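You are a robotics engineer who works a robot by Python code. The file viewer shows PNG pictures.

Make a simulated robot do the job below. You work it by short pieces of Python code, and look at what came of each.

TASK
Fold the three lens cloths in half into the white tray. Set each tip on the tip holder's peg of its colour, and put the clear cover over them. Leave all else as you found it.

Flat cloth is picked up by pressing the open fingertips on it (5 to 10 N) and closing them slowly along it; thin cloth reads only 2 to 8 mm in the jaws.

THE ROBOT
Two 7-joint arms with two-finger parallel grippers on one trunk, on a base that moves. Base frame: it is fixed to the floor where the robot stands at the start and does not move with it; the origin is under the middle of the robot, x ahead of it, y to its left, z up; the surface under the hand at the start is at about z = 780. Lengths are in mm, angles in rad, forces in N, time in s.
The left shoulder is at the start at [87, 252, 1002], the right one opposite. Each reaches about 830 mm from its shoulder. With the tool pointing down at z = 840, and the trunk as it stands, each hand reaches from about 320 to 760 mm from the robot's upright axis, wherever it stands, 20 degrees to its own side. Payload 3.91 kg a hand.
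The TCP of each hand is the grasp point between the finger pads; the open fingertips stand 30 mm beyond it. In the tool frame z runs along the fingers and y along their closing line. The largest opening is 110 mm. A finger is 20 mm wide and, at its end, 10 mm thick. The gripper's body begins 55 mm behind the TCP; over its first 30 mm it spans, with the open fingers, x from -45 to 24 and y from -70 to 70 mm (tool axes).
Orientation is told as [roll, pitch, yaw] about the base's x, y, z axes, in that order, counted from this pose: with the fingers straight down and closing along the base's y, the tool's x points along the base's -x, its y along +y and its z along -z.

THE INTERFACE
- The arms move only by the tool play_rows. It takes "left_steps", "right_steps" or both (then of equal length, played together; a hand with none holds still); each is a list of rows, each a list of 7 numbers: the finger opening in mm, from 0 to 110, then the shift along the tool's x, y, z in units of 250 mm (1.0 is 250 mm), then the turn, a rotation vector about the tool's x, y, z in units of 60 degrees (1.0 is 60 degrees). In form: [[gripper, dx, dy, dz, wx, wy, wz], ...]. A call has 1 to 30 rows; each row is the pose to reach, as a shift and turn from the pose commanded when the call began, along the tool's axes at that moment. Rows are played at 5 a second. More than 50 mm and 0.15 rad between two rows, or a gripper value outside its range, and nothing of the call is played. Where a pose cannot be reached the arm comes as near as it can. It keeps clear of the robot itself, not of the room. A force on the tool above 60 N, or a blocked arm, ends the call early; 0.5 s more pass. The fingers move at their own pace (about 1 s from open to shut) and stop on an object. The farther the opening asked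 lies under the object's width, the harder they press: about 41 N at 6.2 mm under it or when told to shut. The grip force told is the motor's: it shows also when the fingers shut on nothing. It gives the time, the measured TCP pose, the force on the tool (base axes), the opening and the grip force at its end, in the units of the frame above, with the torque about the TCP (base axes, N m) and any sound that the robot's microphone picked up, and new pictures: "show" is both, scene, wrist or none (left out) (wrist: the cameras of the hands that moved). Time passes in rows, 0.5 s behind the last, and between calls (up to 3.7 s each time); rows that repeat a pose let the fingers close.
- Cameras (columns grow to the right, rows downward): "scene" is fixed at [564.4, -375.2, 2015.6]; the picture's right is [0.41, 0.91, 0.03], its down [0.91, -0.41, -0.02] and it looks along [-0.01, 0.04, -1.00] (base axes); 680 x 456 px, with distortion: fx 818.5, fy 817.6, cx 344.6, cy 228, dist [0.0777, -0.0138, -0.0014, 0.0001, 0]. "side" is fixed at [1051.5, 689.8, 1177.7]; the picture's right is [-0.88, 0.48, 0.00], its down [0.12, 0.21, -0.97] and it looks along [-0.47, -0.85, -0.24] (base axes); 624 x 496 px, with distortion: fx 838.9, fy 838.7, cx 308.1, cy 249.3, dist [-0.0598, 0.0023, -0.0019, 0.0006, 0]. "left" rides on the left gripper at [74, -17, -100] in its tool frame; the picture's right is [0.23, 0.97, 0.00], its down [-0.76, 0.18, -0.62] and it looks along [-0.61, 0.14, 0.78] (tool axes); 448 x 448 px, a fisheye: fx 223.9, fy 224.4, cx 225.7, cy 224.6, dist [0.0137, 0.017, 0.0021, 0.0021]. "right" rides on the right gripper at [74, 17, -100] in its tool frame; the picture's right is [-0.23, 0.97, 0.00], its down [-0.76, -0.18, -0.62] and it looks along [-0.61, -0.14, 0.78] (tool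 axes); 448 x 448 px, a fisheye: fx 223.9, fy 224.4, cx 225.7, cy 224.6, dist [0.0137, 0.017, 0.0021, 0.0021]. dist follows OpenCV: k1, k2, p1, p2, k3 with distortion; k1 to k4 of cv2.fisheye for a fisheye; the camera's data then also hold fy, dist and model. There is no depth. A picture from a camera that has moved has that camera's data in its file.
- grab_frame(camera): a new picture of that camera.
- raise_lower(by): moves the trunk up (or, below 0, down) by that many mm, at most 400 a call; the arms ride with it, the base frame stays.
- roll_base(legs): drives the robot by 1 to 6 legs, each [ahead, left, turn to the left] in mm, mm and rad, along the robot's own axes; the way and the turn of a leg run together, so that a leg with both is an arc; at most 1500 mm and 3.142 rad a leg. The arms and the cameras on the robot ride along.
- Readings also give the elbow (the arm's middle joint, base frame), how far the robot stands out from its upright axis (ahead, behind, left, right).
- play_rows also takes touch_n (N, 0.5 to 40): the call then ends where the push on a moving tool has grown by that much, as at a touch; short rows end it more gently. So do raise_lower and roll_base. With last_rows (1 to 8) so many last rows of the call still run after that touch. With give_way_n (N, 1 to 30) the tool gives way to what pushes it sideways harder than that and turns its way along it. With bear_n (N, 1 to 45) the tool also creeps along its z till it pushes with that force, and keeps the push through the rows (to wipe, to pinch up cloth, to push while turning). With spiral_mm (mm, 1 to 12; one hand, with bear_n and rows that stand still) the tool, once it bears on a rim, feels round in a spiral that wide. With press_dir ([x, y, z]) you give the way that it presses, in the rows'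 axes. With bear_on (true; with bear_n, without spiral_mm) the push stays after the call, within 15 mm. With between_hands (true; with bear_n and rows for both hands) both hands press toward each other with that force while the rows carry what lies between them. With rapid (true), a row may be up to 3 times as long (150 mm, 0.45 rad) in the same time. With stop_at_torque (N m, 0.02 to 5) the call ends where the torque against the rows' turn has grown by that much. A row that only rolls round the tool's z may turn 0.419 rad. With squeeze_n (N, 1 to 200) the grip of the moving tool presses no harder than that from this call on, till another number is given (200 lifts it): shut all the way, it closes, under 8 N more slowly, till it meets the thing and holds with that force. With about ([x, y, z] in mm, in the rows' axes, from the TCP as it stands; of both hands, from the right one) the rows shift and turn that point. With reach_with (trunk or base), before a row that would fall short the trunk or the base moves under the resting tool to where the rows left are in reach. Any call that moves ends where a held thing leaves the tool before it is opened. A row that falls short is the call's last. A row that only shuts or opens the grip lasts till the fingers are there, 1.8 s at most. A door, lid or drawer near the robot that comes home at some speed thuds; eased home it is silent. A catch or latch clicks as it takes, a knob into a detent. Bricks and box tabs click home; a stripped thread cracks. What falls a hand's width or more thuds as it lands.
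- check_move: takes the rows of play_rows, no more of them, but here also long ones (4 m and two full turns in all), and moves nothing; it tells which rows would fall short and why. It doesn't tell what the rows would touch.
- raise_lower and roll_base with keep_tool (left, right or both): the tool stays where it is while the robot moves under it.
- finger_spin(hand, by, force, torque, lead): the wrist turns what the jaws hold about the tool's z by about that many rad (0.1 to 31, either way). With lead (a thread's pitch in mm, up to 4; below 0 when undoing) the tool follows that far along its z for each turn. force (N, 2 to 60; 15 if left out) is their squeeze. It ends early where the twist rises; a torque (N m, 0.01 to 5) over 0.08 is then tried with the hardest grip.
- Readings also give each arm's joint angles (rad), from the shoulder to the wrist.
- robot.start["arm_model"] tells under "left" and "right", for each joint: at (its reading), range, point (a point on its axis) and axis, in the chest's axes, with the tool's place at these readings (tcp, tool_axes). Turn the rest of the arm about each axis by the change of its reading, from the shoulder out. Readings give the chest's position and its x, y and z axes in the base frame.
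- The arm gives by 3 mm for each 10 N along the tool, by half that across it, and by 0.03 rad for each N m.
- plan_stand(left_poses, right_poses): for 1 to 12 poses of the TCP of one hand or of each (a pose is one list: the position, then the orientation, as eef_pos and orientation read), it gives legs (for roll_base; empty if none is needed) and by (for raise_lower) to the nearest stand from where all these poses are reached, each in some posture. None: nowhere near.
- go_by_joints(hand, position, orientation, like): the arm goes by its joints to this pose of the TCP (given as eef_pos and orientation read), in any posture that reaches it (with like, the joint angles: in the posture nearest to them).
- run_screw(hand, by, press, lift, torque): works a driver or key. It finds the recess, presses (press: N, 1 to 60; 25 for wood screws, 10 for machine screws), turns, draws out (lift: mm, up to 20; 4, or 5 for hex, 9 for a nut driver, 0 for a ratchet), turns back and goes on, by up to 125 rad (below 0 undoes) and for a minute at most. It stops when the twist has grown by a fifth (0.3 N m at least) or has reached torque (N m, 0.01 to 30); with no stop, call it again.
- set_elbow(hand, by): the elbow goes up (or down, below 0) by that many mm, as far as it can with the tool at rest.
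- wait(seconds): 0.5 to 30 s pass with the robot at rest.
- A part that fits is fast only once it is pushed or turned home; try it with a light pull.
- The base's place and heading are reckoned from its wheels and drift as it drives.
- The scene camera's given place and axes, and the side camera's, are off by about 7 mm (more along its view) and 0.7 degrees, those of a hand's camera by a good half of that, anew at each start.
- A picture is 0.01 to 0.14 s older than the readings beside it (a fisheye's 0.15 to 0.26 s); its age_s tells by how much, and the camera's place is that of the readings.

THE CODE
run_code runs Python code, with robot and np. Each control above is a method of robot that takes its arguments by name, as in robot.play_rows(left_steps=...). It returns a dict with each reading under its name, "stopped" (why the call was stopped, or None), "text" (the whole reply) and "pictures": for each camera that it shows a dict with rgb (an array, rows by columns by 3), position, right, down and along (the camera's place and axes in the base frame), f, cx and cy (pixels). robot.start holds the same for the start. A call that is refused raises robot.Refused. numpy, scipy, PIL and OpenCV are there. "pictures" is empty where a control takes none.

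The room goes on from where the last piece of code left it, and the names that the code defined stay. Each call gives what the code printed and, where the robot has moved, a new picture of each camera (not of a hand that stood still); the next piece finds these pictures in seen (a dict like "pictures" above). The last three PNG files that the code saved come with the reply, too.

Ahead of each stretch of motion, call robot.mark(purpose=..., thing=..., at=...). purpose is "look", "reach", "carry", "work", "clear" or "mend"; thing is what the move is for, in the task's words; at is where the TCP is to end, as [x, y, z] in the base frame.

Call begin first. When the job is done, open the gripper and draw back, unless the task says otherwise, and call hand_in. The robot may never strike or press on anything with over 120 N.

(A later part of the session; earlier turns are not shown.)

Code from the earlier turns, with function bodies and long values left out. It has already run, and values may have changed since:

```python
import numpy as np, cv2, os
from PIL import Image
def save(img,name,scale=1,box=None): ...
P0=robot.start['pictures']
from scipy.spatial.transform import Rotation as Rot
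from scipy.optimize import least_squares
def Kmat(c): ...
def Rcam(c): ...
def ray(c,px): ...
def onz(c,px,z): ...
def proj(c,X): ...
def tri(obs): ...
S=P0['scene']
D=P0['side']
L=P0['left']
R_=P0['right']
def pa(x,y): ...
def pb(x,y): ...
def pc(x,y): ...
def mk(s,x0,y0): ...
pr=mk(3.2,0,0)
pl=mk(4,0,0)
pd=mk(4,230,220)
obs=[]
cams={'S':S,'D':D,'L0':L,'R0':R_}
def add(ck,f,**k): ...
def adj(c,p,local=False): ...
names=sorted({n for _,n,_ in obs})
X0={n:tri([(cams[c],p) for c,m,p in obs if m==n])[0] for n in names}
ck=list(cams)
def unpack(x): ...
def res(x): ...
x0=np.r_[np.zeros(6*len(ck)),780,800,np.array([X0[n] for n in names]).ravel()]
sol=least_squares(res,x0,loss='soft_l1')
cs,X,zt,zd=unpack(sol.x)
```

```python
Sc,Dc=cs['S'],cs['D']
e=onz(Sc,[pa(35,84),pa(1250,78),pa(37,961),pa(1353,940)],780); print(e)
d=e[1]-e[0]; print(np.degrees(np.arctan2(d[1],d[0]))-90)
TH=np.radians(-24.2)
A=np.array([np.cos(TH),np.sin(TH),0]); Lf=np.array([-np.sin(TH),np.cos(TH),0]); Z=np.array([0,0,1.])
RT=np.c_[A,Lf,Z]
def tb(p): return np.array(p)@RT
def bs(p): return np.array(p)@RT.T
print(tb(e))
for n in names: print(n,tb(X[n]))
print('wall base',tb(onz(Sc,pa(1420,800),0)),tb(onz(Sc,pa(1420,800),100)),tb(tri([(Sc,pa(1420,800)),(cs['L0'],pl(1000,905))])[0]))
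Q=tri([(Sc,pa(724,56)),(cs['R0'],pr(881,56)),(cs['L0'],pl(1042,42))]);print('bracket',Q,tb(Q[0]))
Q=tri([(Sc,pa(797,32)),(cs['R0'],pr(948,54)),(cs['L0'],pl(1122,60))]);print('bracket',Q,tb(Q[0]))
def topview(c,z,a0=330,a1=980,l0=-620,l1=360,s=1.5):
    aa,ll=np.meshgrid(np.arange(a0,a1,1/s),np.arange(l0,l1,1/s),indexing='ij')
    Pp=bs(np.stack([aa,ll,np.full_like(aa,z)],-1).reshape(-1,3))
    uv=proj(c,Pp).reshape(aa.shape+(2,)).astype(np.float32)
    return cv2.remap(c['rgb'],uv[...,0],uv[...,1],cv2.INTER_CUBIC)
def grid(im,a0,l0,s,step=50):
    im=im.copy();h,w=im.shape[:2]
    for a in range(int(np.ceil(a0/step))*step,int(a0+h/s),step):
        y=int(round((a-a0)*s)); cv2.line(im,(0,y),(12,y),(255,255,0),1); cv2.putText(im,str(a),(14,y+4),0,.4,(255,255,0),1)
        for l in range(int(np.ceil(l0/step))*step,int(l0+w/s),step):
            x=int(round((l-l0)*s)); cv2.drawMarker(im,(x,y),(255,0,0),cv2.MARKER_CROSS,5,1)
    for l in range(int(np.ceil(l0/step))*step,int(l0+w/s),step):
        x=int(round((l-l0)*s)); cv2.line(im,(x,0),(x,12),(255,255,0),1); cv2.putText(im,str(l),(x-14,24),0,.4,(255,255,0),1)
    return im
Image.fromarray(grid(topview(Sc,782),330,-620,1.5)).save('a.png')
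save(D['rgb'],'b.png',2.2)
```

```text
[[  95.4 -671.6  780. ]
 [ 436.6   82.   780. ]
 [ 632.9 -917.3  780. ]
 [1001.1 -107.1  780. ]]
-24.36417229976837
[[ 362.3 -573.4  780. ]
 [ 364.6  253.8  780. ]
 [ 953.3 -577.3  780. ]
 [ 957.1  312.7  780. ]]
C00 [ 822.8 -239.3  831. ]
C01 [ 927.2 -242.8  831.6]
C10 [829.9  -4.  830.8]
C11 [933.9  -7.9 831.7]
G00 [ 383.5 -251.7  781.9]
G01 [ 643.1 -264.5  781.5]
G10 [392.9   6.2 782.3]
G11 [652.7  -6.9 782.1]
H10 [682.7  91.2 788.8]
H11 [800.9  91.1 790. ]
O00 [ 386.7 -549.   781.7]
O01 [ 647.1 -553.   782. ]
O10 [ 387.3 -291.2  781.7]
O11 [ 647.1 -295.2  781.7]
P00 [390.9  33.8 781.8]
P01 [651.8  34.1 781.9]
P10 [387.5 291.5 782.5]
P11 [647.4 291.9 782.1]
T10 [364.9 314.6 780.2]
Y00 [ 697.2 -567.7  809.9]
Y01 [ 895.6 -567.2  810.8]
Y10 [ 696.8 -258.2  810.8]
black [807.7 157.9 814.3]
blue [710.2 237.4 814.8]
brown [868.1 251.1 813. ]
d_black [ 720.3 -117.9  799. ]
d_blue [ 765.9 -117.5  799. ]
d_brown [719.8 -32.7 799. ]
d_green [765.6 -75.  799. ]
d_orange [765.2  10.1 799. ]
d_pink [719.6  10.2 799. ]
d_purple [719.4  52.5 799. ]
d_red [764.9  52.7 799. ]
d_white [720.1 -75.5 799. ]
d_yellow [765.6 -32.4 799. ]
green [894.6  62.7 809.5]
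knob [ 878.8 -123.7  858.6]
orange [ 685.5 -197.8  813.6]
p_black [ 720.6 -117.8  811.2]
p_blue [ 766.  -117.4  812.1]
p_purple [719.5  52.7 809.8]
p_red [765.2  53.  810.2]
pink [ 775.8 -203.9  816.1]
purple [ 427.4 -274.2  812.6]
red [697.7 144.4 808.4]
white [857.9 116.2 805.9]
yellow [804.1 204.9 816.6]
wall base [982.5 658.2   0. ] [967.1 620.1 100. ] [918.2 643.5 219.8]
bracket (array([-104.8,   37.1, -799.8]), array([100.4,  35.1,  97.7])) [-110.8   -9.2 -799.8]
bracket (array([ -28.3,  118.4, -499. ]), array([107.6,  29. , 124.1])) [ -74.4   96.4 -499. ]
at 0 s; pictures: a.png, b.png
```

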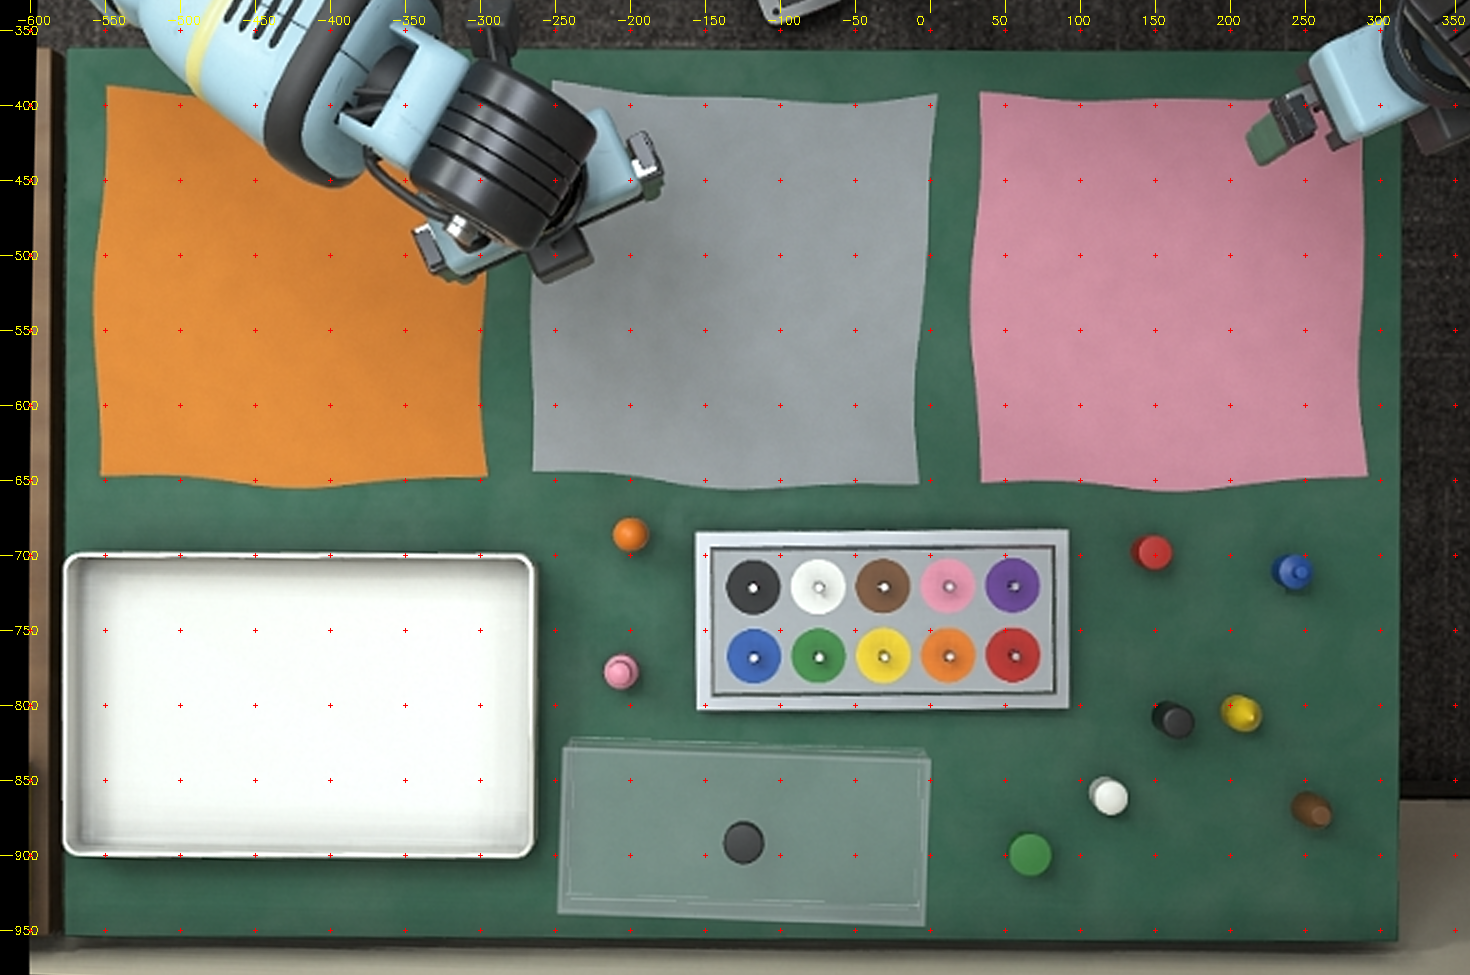

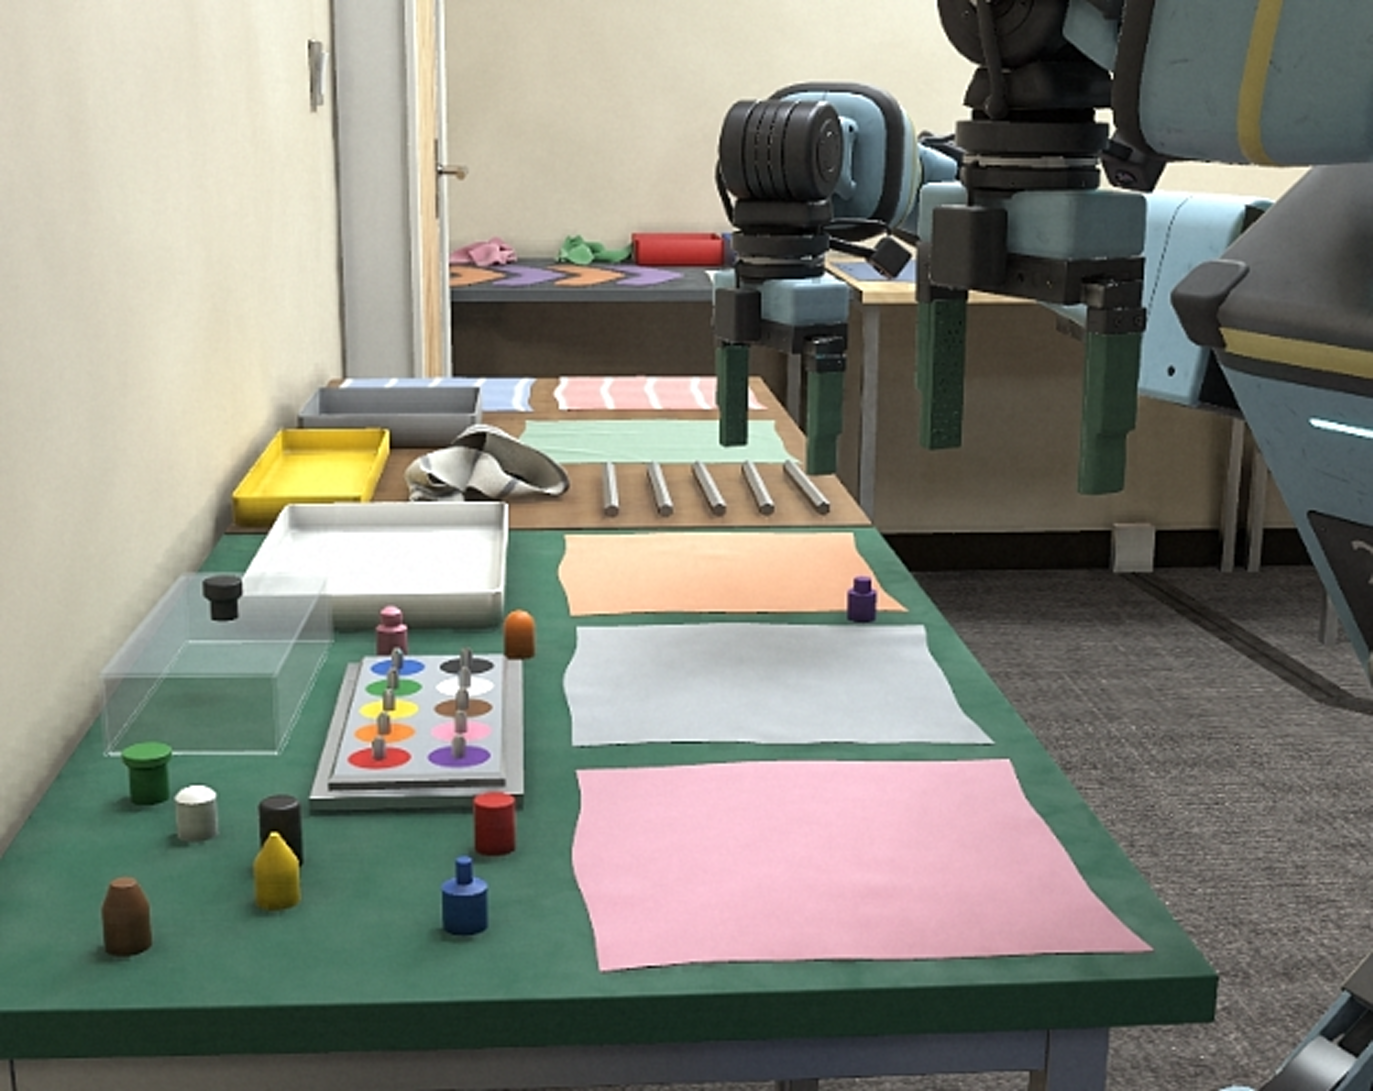

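```python
Q=tri([(Sc,pa(724,56)),(cs['R0'],pr(881,56))]);print('bracket',Q,tb(Q[0]))
Q=tri([(Sc,pa(797,32)),(cs['R0'],pr(948,54))]);print('bracket',Q,tb(Q[0]))
def onplane(c,px,n,d0):
    d=ray(c,px)[0];p=np.array(c['position']);n=np.array(n,float);t=(d0-p@n)/(d@n);return p+t*d
for px in [pa(1172,292),pa(1310,512),pa(1373,680),pa(1280,1085),pa(1370,960)]:
    print([onplane(Dc,px,[0,1,0],y) for y in (0,100,200)])
for px in [pa(1110,1040),pa(1047,1040),pa(1080,1088)]:
    print('leg',[tb(onplane(Dc,px,Lf,y)) for y in (280,260)])
# arm model
AM=robot.start['arm_model']
def fk(h,q):
    m=AM[h]; R=np.eye(3); t=np.zeros(3); pts=[]; axs=[]
    for i in range(7):
        p=np.array(m['point'][i]); ax=np.array(m['axis'][i]); ax=ax/np.linalg.norm(ax)
        pts.append(R@p+t); axs.append(R@ax)
        Ri=Rot.from_rotvec(ax*(q[i]-m['at'][i])).as_matrix()
        t=t+R@(p-Ri@p); R=R@Ri
    return R@np.array(m['tcp'])+t, R@np.array(m['tool_axes']).T, np.array(pts), np.array(axs)
R0t=np.diag([-1.,1,-1])
def o2R(o): return Rot.from_euler('xyz',o).as_matrix()@R0t
def R2o(R): return Rot.from_matrix(R@R0t).as_euler('xyz')
st=robot.start
C=np.array(st['chest axes']).T
for h in ('left','right'):
    p,R,pts,_=fk(h,st[h+'_joint angles']); print(C@p+st['chest position'],np.round(C@R,3),'\n',pts@C.T+st['chest position'])
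def pose(a,l,z,yaw=0,tilt=0):
    # yaw about z from table heading; tilt>0: fingers point away from robot (+a)
    R=Rot.from_rotvec(-Lf*np.radians(tilt)).as_matrix()@Rot.from_euler('z',TH+np.radians(yaw)).as_matrix()@R0t
    return bs([a,l,z]),R
def pl6(P): return list(map(float,np.r_[P[0],R2o(P[1])]))
for nm,lc in (('pink',162),('grey',-130),('orange',-424)):
    print(nm,robot.plan_stand(left_poses=[pl6(pose(522,lc+100,810,-90))],right_poses=[pl6(pose(522,lc-100,810,90))]))
lc=-413
print(robot.plan_stand(left_poses=[pl6(pose(850,lc+100,960,-90,30)),pl6(pose(725,lc+100,825,-90,40))],right_poses=[pl6(pose(850,lc-100,960,90,30)),pl6(pose(725,lc-100,825,90,40))]))
```

```text
bracket (array([  88.2, -155.1,   17.9]), array([0.9, 0.9])) [ 144.  -105.3   17.9]
bracket (array([ 98.8, -71.3,  29.7]), array([1.3, 1.3])) [119.3 -24.6  29.7]
[array([ 389.5,    0. , 1075.8]), array([ 485.2,  100. , 1089.9]), array([ 580.9,  200. , 1103.9])]
[array([276.7,   0. , 951.2]), array([388.7, 100. , 983.3]), array([ 500.8,  200. , 1015.4])]
[array([211.5,   0. , 844.7]), array([332.9, 100. , 892.2]), array([454.4, 200. , 939.8])]
[array([254.2,   0. , 594.5]), array([369.5, 100. , 678.4]), array([484.8, 200. , 762.2])]
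[array([186.3,   0. , 660.8]), array([311.4, 100. , 735.1]), array([436.6, 200. , 809.3])]
leg [array([401.5, 280. , 730. ]), array([394.5, 260. , 718.6])]
leg [array([432.7, 280. , 731.4]), array([426.5, 260. , 720.1])]
leg [array([414.6, 280. , 704.5]), array([407.9, 260. , 692.5])]
[ 501.    15.1 1029.3] [[-1. -0.  0.]
 [-0.  1. -0.]
 [-0. -0. -1.]] 
 [[  87.3  182.1 1002.2]
 [  87.3  252.1 1002.2]
 [ 173.7  273.2 1047.6]
 [ 380.8  293.1 1156.6]
 [ 435.8  211.3 1185.5]
 [ 500.    15.4 1219.3]
 [ 500.3   15.3 1164.3]]
[ 360.2 -422.6  942. ] [[-1. -0. -0.]
 [-0.  1. -0.]
 [ 0. -0. -1.]] 
 [[  87.3 -181.9 1002.2]
 [  87.3 -251.9 1002.2]
 [  81.7 -349.1 1024.4]
 [  97.4 -575.3 1085.5]
 [ 192.2 -542.4 1107.6]
 [ 361.4 -422.5 1132. ]
 [ 361.1 -422.5 1077. ]]
pink {'stopped': None, 'text': 'legs: [[75.0, 0.0, 0.0]]\nby: 0.0', 'legs': [[75.0, 0.0, 0.0]], 'by': 0.0, 'pictures': {}}
grey {'stopped': None, 'text': 'legs: [[0.0, -150.0, 0.0]]\nby: 0.0', 'legs': [[0.0, -150.0, 0.0]], 'by': 0.0, 'pictures': {}}
orange {'stopped': None, 'text': 'legs: [[-75.0, -375.0, 0.0]]\nby: 0.0', 'legs': [[-75.0, -375.0, 0.0]], 'by': 0.0, 'pictures': {}}
{'stopped': None, 'text': 'legs: [[150.0, -300.0, 0.0], [0.0, 0.0, -0.524]]\nby: 0.0', 'legs': [[150.0, -300.0, 0.0], [0.0, 0.0, -0.524]], 'by': 0.0, 'pictures': {}}
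at 0 s; pictures: scene, side
```

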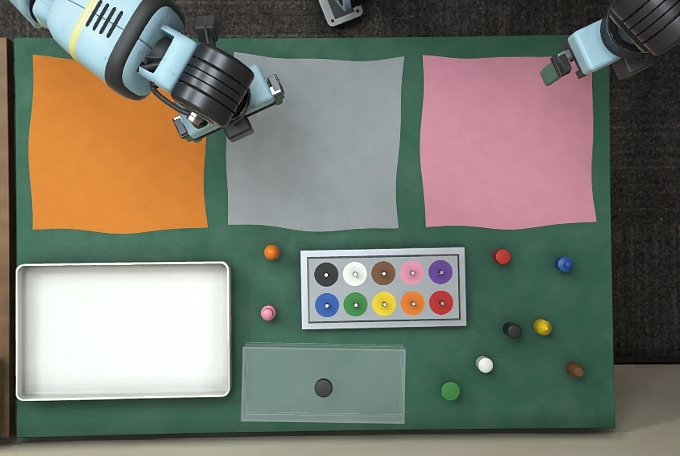

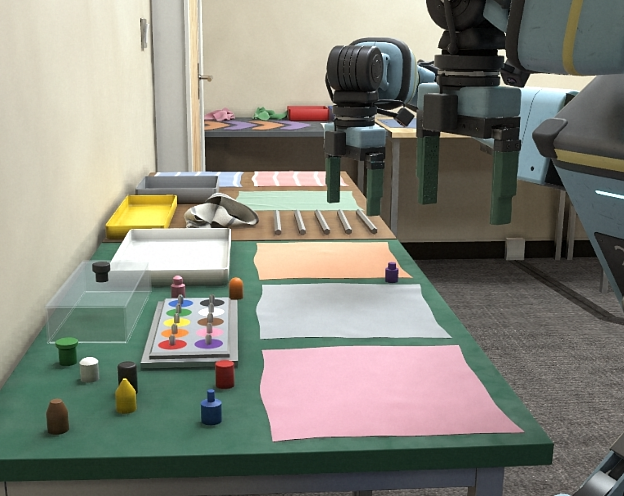

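```python
Q=tri([(Dc,pa(1320,1070)),(cs['R0'],pr(1055,25))]);print('knee',Q,tb(Q[0]))
print(tri([(cs['L0'],pl(1170,5)),(Dc,pa(1320,1070))]))
save(R_['rgb'],'a.png',6,(240,0,448,80)); save(L['rgb'],'b.png',6,(180,0,400,80))
def ik(h,p,R,chest,Cm,q0,wq=0.02):
    lo,hi=np.array(AM[h]['range']).T
    pc_=Cm.T@(p-chest); Rc=Cm.T@R
    def f(q):
        a,b,_,_=fk(h,q)
        return np.r_[(a-pc_)/10,Rot.from_matrix(b@Rc.T).as_rotvec()*30,wq*(q-q0)]
    s=least_squares(f,np.clip(q0,lo+.03,hi-.03),bounds=(lo+.02,hi-.02),max_nfev=60)
    return s.x,np.linalg.norm(s.fun[:3])*10,np.linalg.norm(s.fun[3:6])/30
def chest_at(a,l,hd=0,dz=0):
    Rz=Rot.from_euler('z',TH+np.radians(hd)).as_matrix()
    return bs([a,l,0])+Rz@np.array([69,0,1013.8+dz]),Rz@C
qL=np.array(st['left_joint angles']); qR=np.array(st['right_joint angles'])
qRm=qR.copy()
np.set_printoptions(precision=2)
for ba in (40,80,120):
    ch,Cm=chest_at(ba,0)
    for nm,PP in (('pick',(522,810,0)),('lift',(560,1020,0)),('far',(860,950,20)),('far',(860,950,35)),('end',(725,822,40))):
        q,e1,e2=ik('right',*pose(PP[0],-100,PP[1],90,PP[2]),ch,Cm,qR+[0,0,0,0,0,0,1.4])
        q2,e3,e4=ik('left',*pose(PP[0],100,PP[1],-90,PP[2]),ch,Cm,qL+[0,0,0,0,0,0,-1.4])
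        print(ba,nm,PP,q,round(e1,1),round(e2,2),q2,round(e3,1),round(e4,2))
```

```text
knee (array([ 136.3, -114.4,  500.3]), array([39., 39.])) [171.2 -48.5 500.3]
(array([268.1,  68.7, 650.1]), array([24.5, 24.5]))
40 pick (522, 810, 0) [-0.95  2.55  1.57  1.94  1.56 -1.54 -0.22] 15.9 0.03 [ 2.37  0.51 -1.79  1.89  1.68 -1.4  -0.22] 0.0 0.0
40 lift (560, 1020, 0) [-0.5   2.55  1.57  1.72  1.97 -1.67 -0.41] 41.8 0.09 [ 2.64  0.42 -1.57  1.52  1.97 -1.77 -0.43] 0.0 0.0
40 far (860, 950, 20) [-0.78  2.55  1.57  1.37  1.41 -1.17 -0.78] 141.6 0.27 [ 2.37 -0.13 -1.54  0.19  1.48 -1.33 -1.25] 40.1 0.08
40 far (860, 950, 35) [-0.81  2.55  1.57  1.42  1.19 -1.05 -0.68] 119.1 0.21 [ 2.35 -0.15 -1.56  0.19  1.41 -1.14 -1.2 ] 7.0 0.01
40 end (725, 822, 40) [-1.03  2.55  1.57  1.72  0.84 -1.18 -0.33] 42.5 0.08 [ 2.33  0.39 -1.88  1.54  1.01 -1.08 -0.2 ] 0.0 0.0
80 pick (522, 810, 0) [-0.96  2.55  1.57  2.06  1.56 -1.55 -0.11] 8.5 0.02 [ 2.38  0.54 -1.78  2.04  1.66 -1.4  -0.1 ] 0.0 0.0
80 lift (560, 1020, 0) [-0.46  2.55  1.57  1.81  2.03 -1.68 -0.32] 29.5 0.06 [ 2.66  0.47 -1.55  1.68  2.02 -1.75 -0.31] 0.0 0.0
80 far (860, 950, 20) [-0.77  2.55  1.57  1.42  1.42 -1.22 -0.73] 118.4 0.23 [ 2.39 -0.14 -1.56  0.19  1.51 -1.4  -1.24] 12.3 0.03
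80 far (860, 950, 35) [-0.8   2.55  1.57  1.49  1.19 -1.11 -0.62] 96.1 0.18 [ 2.45  0.12 -1.78  0.79  1.49 -1.15 -0.84] 0.0 0.0
80 end (725, 822, 40) [-1.03  2.55  1.57  1.82  0.81 -1.27 -0.25] 28.0 0.06 [ 2.36  0.45 -1.9   1.71  0.96 -1.15 -0.09] 0.0 0.0
120 pick (522, 810, 0) [-0.96  2.55  1.57  2.19  1.56 -1.56  0.02] 4.5 0.01 [ 2.38  0.56 -1.78  2.17  1.64 -1.39  0.02] 0.0 0.0
120 lift (560, 1020, 0) [-0.42  2.55  1.57  1.9   2.08 -1.66 -0.23] 19.4 0.04 [ 2.68  0.51 -1.52  1.83  2.06 -1.73 -0.2 ] 0.0 0.0
120 far (860, 950, 20) [-0.75  2.55  1.57  1.48  1.43 -1.28 -0.68] 96.9 0.2 [ 2.46  0.08 -1.74  0.7   1.66 -1.39 -0.96] 0.0 0.0
120 far (860, 950, 35) [-0.78  2.55  1.57  1.56  1.19 -1.18 -0.56] 75.2 0.14 [ 2.5   0.25 -1.8   1.11  1.43 -1.17 -0.65] 0.0 0.0
120 end (725, 822, 40) [-1.04  2.55  1.57  1.93  0.79 -1.37 -0.17] 16.7 0.03 [ 2.37  0.49 -1.89  1.88  0.92 -1.23  0.01] 0.0 0.0
at 0 s; pictures: a.png, b.png
```

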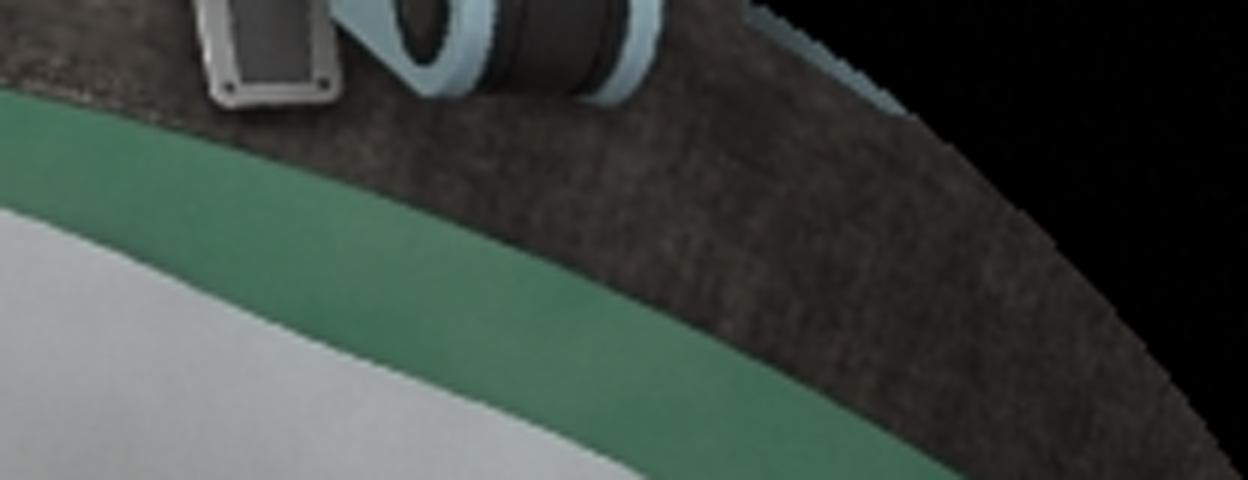

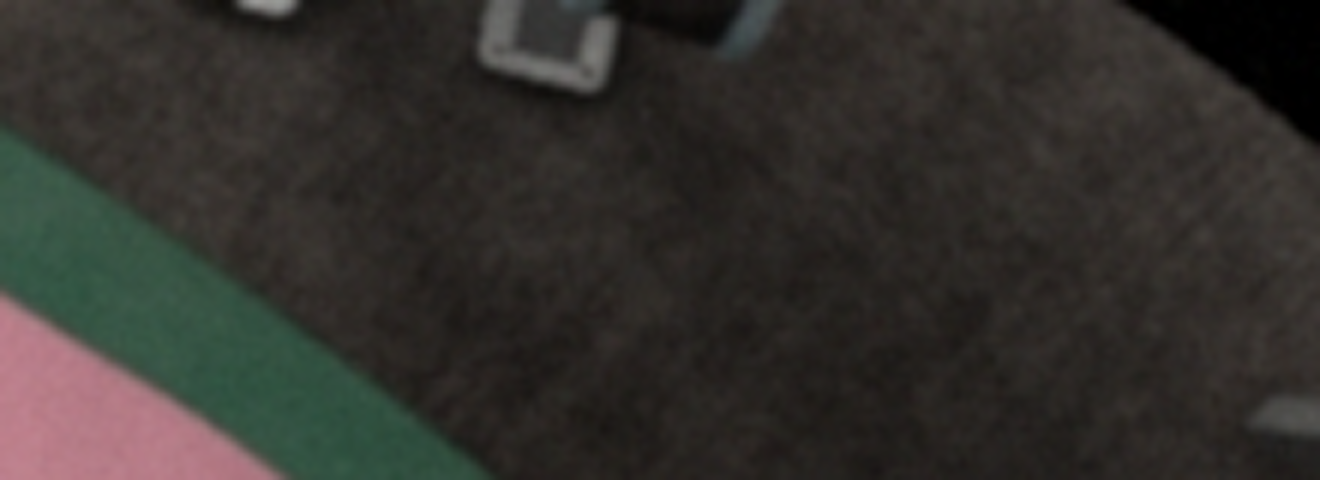

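```python
print('kneeR',onplane(cs['R0'],pr(1055,52),[0,1,0],-114),'kneeL',onplane(cs['L0'],(180+715/6,50/6),[0,1,0],130))
cur=dict(robot.start)
def upd(r):
    global cur
    for k,v in r.items():
        if k not in('pictures','text'): cur[k]=v
    return r
def brief(r):
    s='t=%.1f stopped=%s'%(r.get('time_s',0),r['stopped'])
    for h in('left','right'):
        if h+'_eef_pos' in r:
            s+='\n %s tb=%s o=%s F=%s gap=%.1f gf=%.1f q=%s'%(h,np.round(tb(r[h+'_eef_pos']),1),np.round(np.degrees(r[h+'_orientation']),1),np.round(tb(r[h+'_force']),1),r[h+'_finger_gap'],r[h+'_grasp_force'],r[h+'_joint angles'])
    print(s)
def leg_to(a,l,hd=0):
    x,y,h=cur['robot x, y, heading']; T=bs([a,l,0]); d=T[:2]-[x,y]; dth=TH+np.radians(hd)-h
    an=-(h+dth/2); v=np.array([[np.cos(an),-np.sin(an)],[np.sin(an),np.cos(an)]])@d
    if abs(dth)>1e-3: v=v/(np.sin(dth/2)/(dth/2))
    return [float(v[0]),float(v[1]),float(dth)]
lg=leg_to(50,162); print(lg)
robot.mark(purpose='reach',thing='pink lens cloth',at=list(map(float,bs([522,252,810]))))
r=upd(robot.roll_base(legs=[lg])); print(r['text']); print(tb(list(r['robot x, y, heading'][:2])+[0]))
```

```text
kneeR [ 175.94 -114.    432.36] kneeL [209.1  130.   516.59]
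[81.60890459650906, 147.59664141297034, -0.4223696789826277]
time_s: 1.8
left_eef_pos: [575.6, -63.6, 1029.1]
left_orientation: [-0.001, -0.004, -0.419]
left_force: [0.1, -0.1, 0.2]
left_ft_torque: [0.02, 0.0, 0.02]
left_finger_gap: 110.2
left_grasp_force: 0.3
left_joint angles: [2.677, 0.213, -1.571, 1.428, 2.025, -1.731, 1.253]
left_elbow: [578.0, 239.1, 1157.3]
right_eef_pos: [269.0, -406.3, 941.8]
right_orientation: [0.0, 0.007, -0.417]
right_force: [0.1, 0.0, 0.0]
right_ft_torque: [0.01, 0.02, 0.0]
right_finger_gap: 110.2
right_grasp_force: 0.1
right_joint angles: [0.866, 1.801, 0.063, 2.187, 1.939, -1.693, 0.614]
right_elbow: [-34.0, -438.8, 1085.0]
trunk travel left (down, up): [-261.0, 253.0]
robot x, y, heading: [109.6, 123.9, -0.418]
stands out: [550.0, 320.0, 360.0, 650.0]
chest position: [176.9, 97.4, 1013.6]
chest axes: [[0.742, -0.3309, -0.5831], [0.4068, 0.9135, -0.0008], [0.5329, -0.2366, 0.8124]]
[ 49.18 157.94   0.  ]
at 2 s; pictures: scene, right, left, side
```

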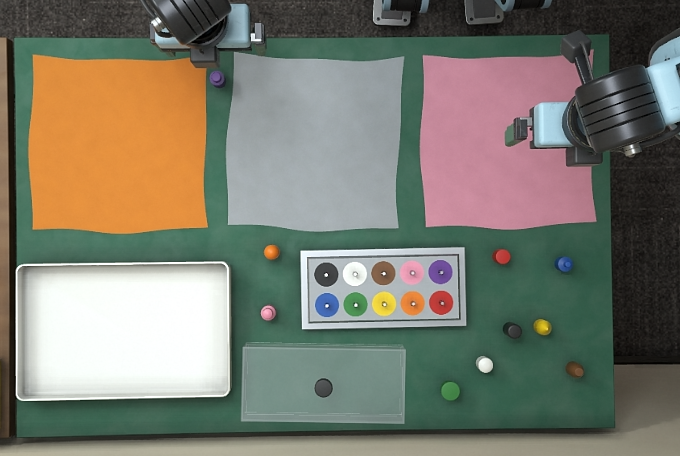

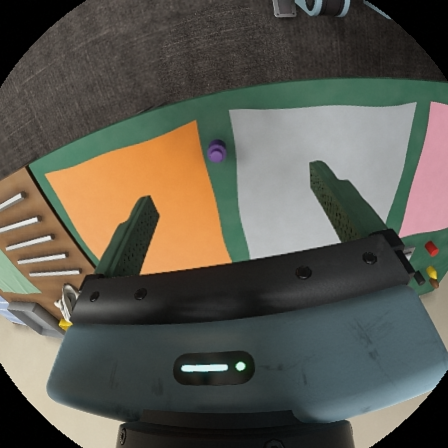

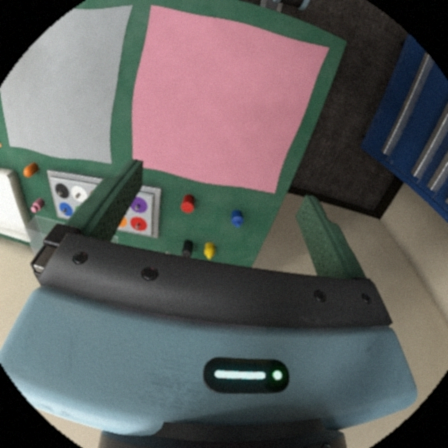

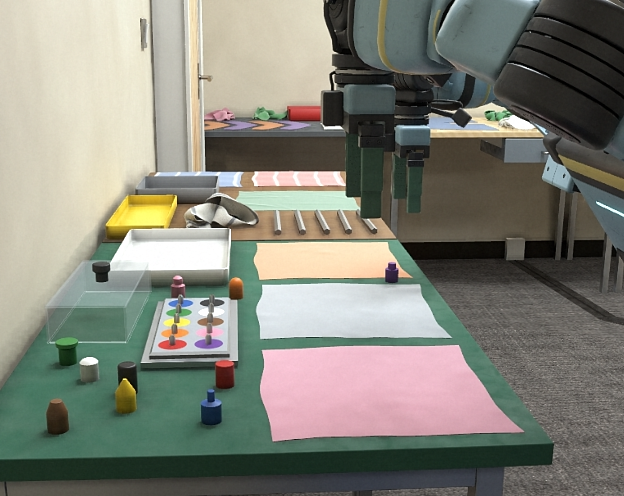

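```python
camadj={'scene':sol.x[0:6],'side':sol.x[6:12],'left':sol.x[12:18],'right':sol.x[18:24]}
SC=np.array([1,1,1,.001,.001,.001])
def fix(name,c): return adj(c,camadj[name]*SC,True)
def cam(name): return fix(name,seen[name])
tv=topview(cam('scene'),782,s=2)
tv0=tv.copy()
def cloth_mask(tv,lc,s=2,a0=330,l0=-620):
    g=tv.astype(float); m=(g[...,0]>0.88*g[...,1])&(g[...,0]>90)
    n,lab=cv2.connectedComponents(m.astype(np.uint8)); k=lab[int((560-a0)*s),int((lc-l0)*s)]
    return lab==k
for nm,c,lc in(('pink',Sc,162),('grey',cam('scene'),-130),('orange',cam('scene'),-424)):
    m=cloth_mask(topview(c,782,s=2),lc)
    print(nm)
    for dl in(-120,-90,-45,0,45,90,120):
        col=np.where(m[:,int((lc+dl+620)*2)])[0]/2+330; print('  ',lc+dl,col.min(),col.max(),(col.min()+col.max())/2)
    row=np.where(m[int((522-330)*2)])[0]/2-620; print('  l',row.min(),row.max(),(row.min()+row.max())/2)
a=topview(Sc,782,s=1.5); b=topview(cam('left'),782,s=1.5); c=topview(cam('right'),782,s=1.5)
def edges_on(base,ref):
    e=cv2.Canny(cv2.GaussianBlur(ref,(0,0),1.2),40,90); o=base.copy(); o[e>0]=(255,255,0); return o
Image.fromarray(edges_on(b,a)).save('a.png');Image.fromarray(edges_on(c,a)).save('b.png')

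def mpose(h): return np.array(cur[h+'_eef_pos'],float),o2R(cur[h+'_orientation'])
def rows_from(P0_,poses,grips):
    p0,R0=P0_; out=[]
    for (p,R),g in zip(poses,grips):
        out.append([float(g)]+list(map(float,R0.T@(p-p0)/250))+list(map(float,Rot.from_matrix(R0.T@R).as_rotvec()/(np.pi/3))))
    return out
from scipy.interpolate import PchipInterpolator
def path(P0_,way,n=None,vmax=38,wmax=0.125,ease=True):
    # smooth path through waypoints, returns list of poses
    W=[P0_]+list(way); R0=P0_[1]
    pts=np.array([np.r_[tb(p),Rot.from_matrix(R0.T@R).as_rotvec()] for p,R in W])
    seg=np.maximum(np.linalg.norm(np.diff(pts[:,:3],axis=0),axis=1)/vmax,np.linalg.norm(np.diff(pts[:,3:],axis=0),axis=1)/wmax)+1e-3
    s=np.r_[0,np.cumsum(seg)]; f=PchipInterpolator(s,pts)
    def gen(n):
        v=np.ones(n)
        if ease and n>=4: v[0]=.5; v[-1]=.35; v[-2]=.75
        u=np.cumsum(v)/v.sum()*s[-1]; return f(u)
    if n is None:
        n=max(1,int(np.ceil(s[-1]+(1.4 if ease else 0))))
        while True:
            q=np.vstack([pts[:1],gen(n)]); dq=np.diff(q,axis=0)
            if np.linalg.norm(dq[:,:3],axis=1).max()<48 and np.linalg.norm(dq[:,3:],axis=1).max()<0.146: break
            n+=1
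    return [(bs(x[:3]),R0@Rot.from_rotvec(x[3:]).as_matrix()) for x in gen(n)]
for h,sg in(('left',1),('right',-1)):
    ps=path(mpose(h),[pose(524,160+90*sg,850,-90*sg)])
    print(h,len(ps),robot.check_move(**{h+'_steps':rows_from(mpose(h),ps,[50]*len(ps))})['text'])
```

```text
pink
   42 391.0 651.5 521.25
   72 394.5 650.5 522.5
   117 396.5 653.0 524.75
   162 395.5 657.5 526.5
   207 396.5 653.5 525.0
   252 422.5 649.0 535.75
   282 418.5 648.0 533.25
  l 26.0 288.5 157.25
grey
   -250 383.5 643.5 513.5
   -220 388.5 644.0 516.25
   -175 394.5 650.5 522.5
   -130 395.0 655.5 525.25
   -85 398.5 653.0 525.75
   -40 399.0 651.5 525.25
   -10 395.0 652.0 523.5
  l -265.5 -5.0 -135.25
orange
   -544 386.0 648.0 517.0
   -514 390.0 647.0 518.5
   -469 393.5 651.0 522.25
   -424 392.5 656.0 524.25
   -379 394.5 652.5 523.5
   -334 393.0 649.5 521.25
   -304 406.5 648.5 527.5
  l -559.0 -296.0 -427.5
left 14 every row is in reach
right 14 right hand would fall short: row 13, 14 (row 13: joint 2 at its end (1 is at the shoulder); short by 13.0 mm and 0.052 rad; the last pose is in reach with the trunk moved by -50.0 mm; with reach_with the robot looks for a place from which the rows are in reach)
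at 2 s; pictures: scene, side, a.png, b.png
```

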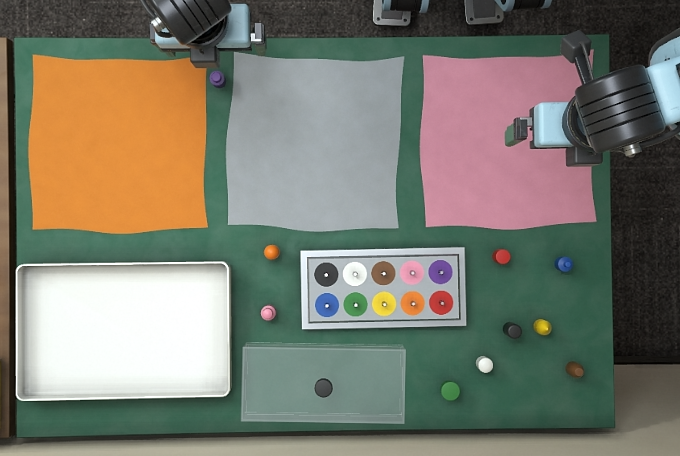

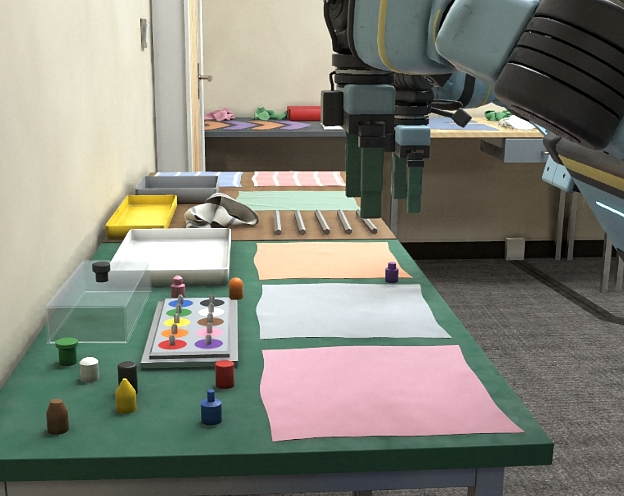

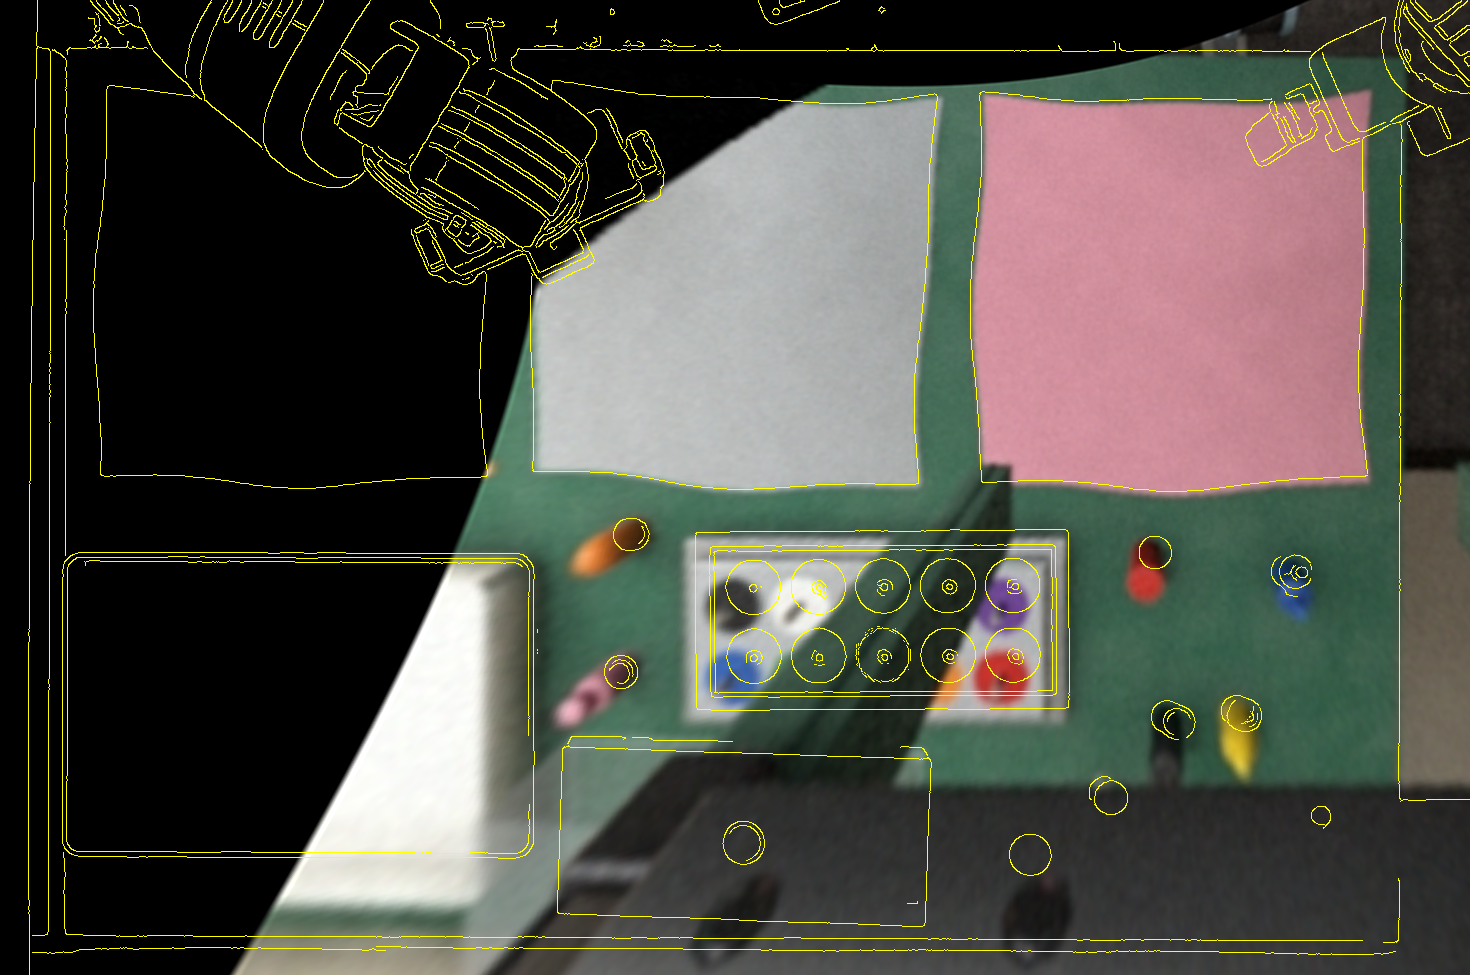

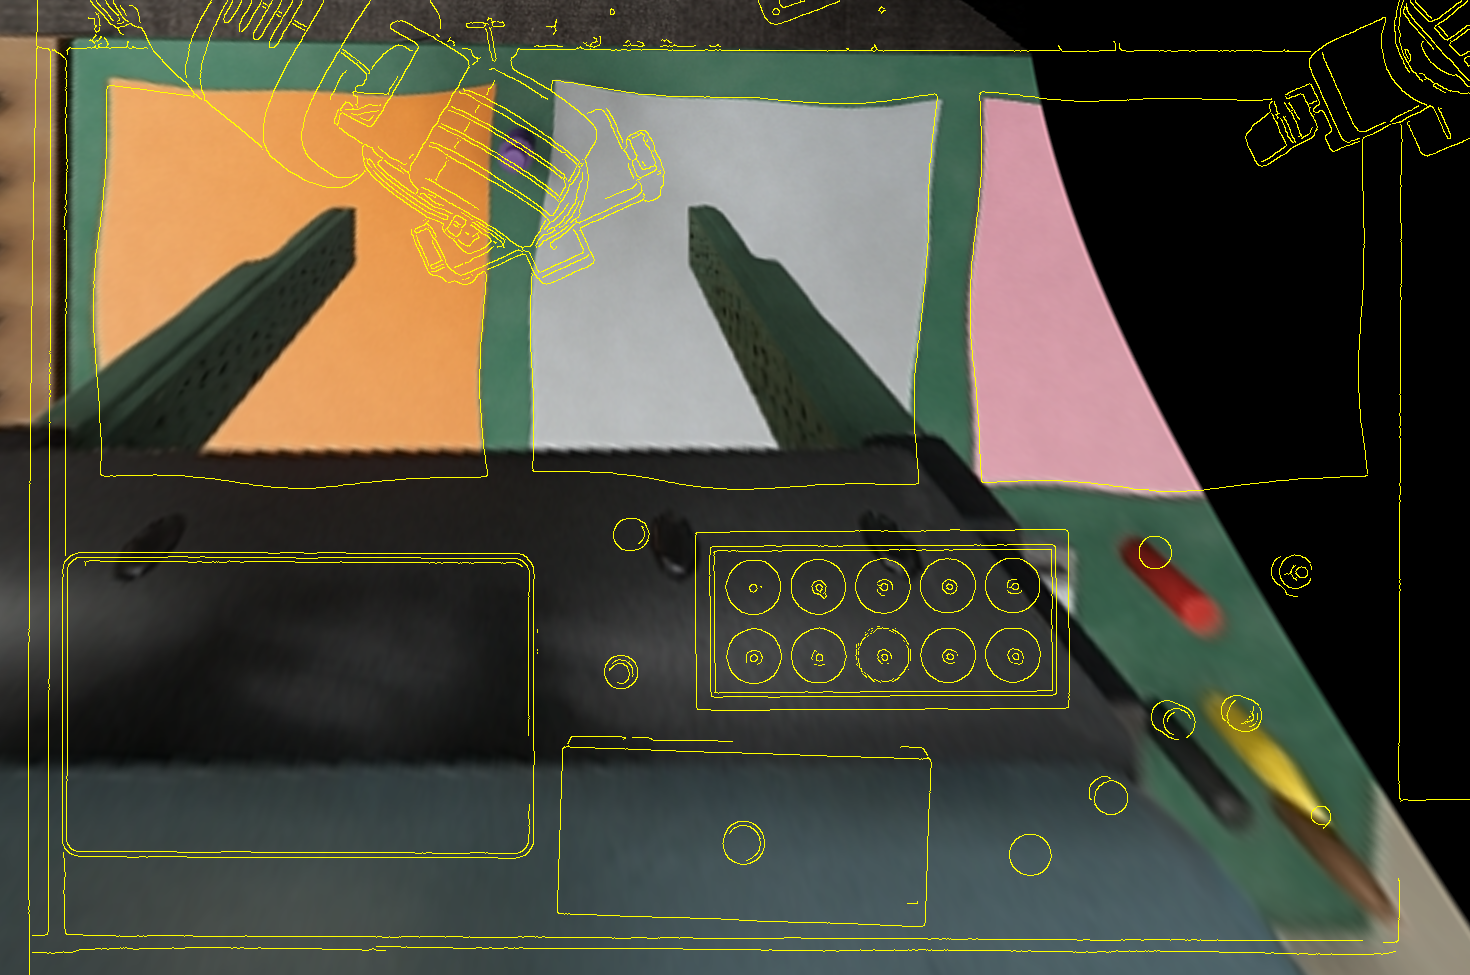

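```python
def chest_now(): return np.array(cur['chest position']),np.array(cur['chest axes']).T
ch,Cm=chest_now()
qR=np.array(cur['right_joint angles'])
for seed in ([2.37,0.51,-1.79,1.89,1.68,-1.4,-0.22],[2.0,0.7,-1.4,1.89,1.5,-1.5,-0.3],[1.6,0.8,-1.0,1.89,1.3,-1.6,-0.4]):
    q,e1,e2=ik('right',*pose(522,70,900,90),ch,Cm,np.array(seed)); print(q,e1,e2)
    for s in np.linspace(0,1,9):
        p,R,pts,_=fk('right',qR+(q-qR)*s); print('   ',tb(Cm@p+ch),tb((Cm@R)[:,2]),'elbow',tb(Cm@pts[3]+ch))
```

```text
[ 2.51  0.51 -1.68  1.89  1.85 -1.53 -0.21] 3.3993813452564054e-05 8.593318359251665e-08
    [ 412.34 -260.43  941.56] [-0.01 -0.   -1.  ] elbow [ 149.97 -414.08 1085.11]
    [ 426.47 -249.11  915.04] [ 0.01  0.17 -0.98] elbow [ 158.55 -422.84 1031.59]
    [ 448.74 -217.72  893.67] [ 0.01  0.32 -0.95] elbow [ 187.44 -420.76  986.14]
    [ 473.72 -170.06  882.03] [-0.02  0.42 -0.91] elbow [ 231.94 -408.08  955.93]
    [ 495.09 -112.22  880.44] [-0.07  0.45 -0.89] elbow [ 285.07 -385.56  945.73]
    [508.64 -51.78 885.45] [-0.11  0.43 -0.9 ] elbow [ 338.69 -354.39  957.27]
    [514.32   3.23 891.96] [-0.13  0.34 -0.93] elbow [ 384.83 -316.06  989.08]
    [516.5   45.57 896.5 ] [-0.09  0.19 -0.98] elbow [ 416.84 -272.25 1036.96]
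    [522.01  70.02 899.98] [ 0.  0. -1.] elbow [ 430.27 -224.68 1094.77]
[ 2.25  0.49 -1.36  1.89  1.69 -1.77 -0.16] 5.927446157276254e-05 1.9501881859450358e-07
    [ 412.34 -260.43  941.56] [-0.01 -0.   -1.  ] elbow [ 149.97 -414.08 1085.11]
    [ 424.87 -254.6   915.77] [ 0.    0.14 -0.99] elbow [ 159.37 -422.79 1031.66]
    [ 444.77 -230.93  892.76] [-0.    0.26 -0.97] elbow [ 186.17 -420.87  984.52]
    [ 468.57 -191.68  877.24] [-0.03  0.34 -0.94] elbow [ 227.03 -408.47  949.39]
    [ 491.44 -140.88  871.19] [-0.06  0.38 -0.92] elbow [ 276.88 -386.18  930.4 ]
    [509.06 -83.77 873.65] [-0.1   0.36 -0.93] elbow [ 329.6  -354.98  929.62]
    [519.16 -26.1  881.51] [-0.11  0.28 -0.95] elbow [ 378.84 -316.12  946.87]
    [522.37  26.64 891.08] [-0.08  0.16 -0.98] elbow [ 418.84 -271.13  979.82]
    [522.01  70.02 899.98] [ 0.  0. -1.] elbow [ 445.13 -221.64 1024.35]
[ 2.04  0.43 -1.11  1.89  1.55 -1.99 -0.15] 0.00010782838433690534 3.7351612928986787e-07
    [ 412.34 -260.43  941.56] [-0.01 -0.   -1.  ] elbow [ 149.97 -414.08 1085.11]
    [ 423.87 -258.05  915.49] [-0.    0.12 -0.99] elbow [ 160.88 -422.87 1029.54]
    [ 442.18 -238.94  890.85] [-0.01  0.22 -0.98] elbow [ 187.4  -420.37  979.31]
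    [ 464.84 -204.55  872.44] [-0.04  0.29 -0.96] elbow [ 226.81 -406.7   939.36]
    [ 488.   -157.8   863.11] [-0.07  0.32 -0.94] elbow [ 274.96 -382.45  913.45]
    [ 507.56 -102.65  863.34] [-0.1   0.3  -0.95] elbow [ 326.72 -348.59  903.72]
    [520.37 -43.53 871.54] [-0.11  0.24 -0.96] elbow [ 376.64 -306.41  910.52]
    [524.99  15.25 884.79] [-0.08  0.14 -0.99] elbow [ 419.49 -257.52  932.37]
    [522.01  70.02 899.98] [ 0.  0. -1.] elbow [ 450.93 -203.68  966.2 ]
at 2 s; pictures: none, as the robot has not moved
```

```python
cmd={}
def cpose(h): return cmd.get(h) or mpose(h)
def play(left=None,right=None,gl=None,gr=None,check=False,**kw):
    a={}; 
    for h,ps,g in(('left',left,gl),('right',right,gr)):
        if ps is None: continue
        if np.ndim(g)==0: g=[g]*len(ps)
        a[h+'_steps']=rows_from(cpose(h),ps,g)
    if check:
        t=robot.check_move(**a)['text']; print(t); return t
    r=upd(robot.play_rows(**a,**kw))
    for h,ps in(('left',left),('right',right)):
        if ps is None: continue
        if r['stopped'] is None and 'bear_n' not in kw and np.linalg.norm(ps[-1][0]-mpose(h)[0])<4: cmd[h]=ps[-1]
        else: cmd.pop(h,None)
    brief(r); return r
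def both(wl,wr,**kw):
    n=max(len(path(cpose('left'),wl,**kw)),len(path(cpose('right'),wr,**kw)))
    return path(cpose('left'),wl,n=n,**kw),path(cpose('right'),wr,n=n,**kw)
def mark(p,t,at): robot.mark(purpose=p,thing=t,at=[float(x) for x in at])
mark('reach','pink lens cloth',bs([521.5,251,812]))
play(left=path(cpose('left'),[pose(521.5,251,885,-90)]),gl=50)
P=pose(523,71,885,90)
mark('reach','pink lens cloth',bs([523,71,812]))
r=upd(robot.go_by_joints(hand='right',position=pl6(P)[:3],orientation=pl6(P)[3:],like=[2.45,0.51,-1.7,1.89,1.8,-1.5,-0.2])); brief(r)
```

```text
t=5.0 stopped=None
 left tb=[520.8 250.4 885.3] o=[   0.2   -0.1 -114. ] F=[ 0.1 -0.2  0. ] gap=49.6 gf=0.0 q=[2.368, 0.501, -1.552, 1.892, 1.745, -1.618, -0.175]
 right tb=[ 411.4 -261.3  941.7] o=[  0.    0.3 -23.8] F=[-0.   0.1  0. ] gap=110.2 gf=0.1 q=[0.867, 1.803, 0.065, 2.187, 1.943, -1.695, 0.614]
t=8.8 stopped=None
 left tb=[520.7 250.4 885.5] o=[   0.2   -0.1 -113.9] F=[-0.1 -0.   0. ] gap=49.6 gf=0.0 q=[2.368, 0.499, -1.552, 1.89, 1.747, -1.62, -0.173]
 right tb=[522.4  71.  885.1] o=[ 0.   0.1 65.8] F=[-0.  -0.2 -0.1] gap=110.2 gf=0.1 q=[2.431, 0.504, -1.627, 1.888, 1.785, -1.564, -0.188]
at 9 s; pictures: scene, right, left, side
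```

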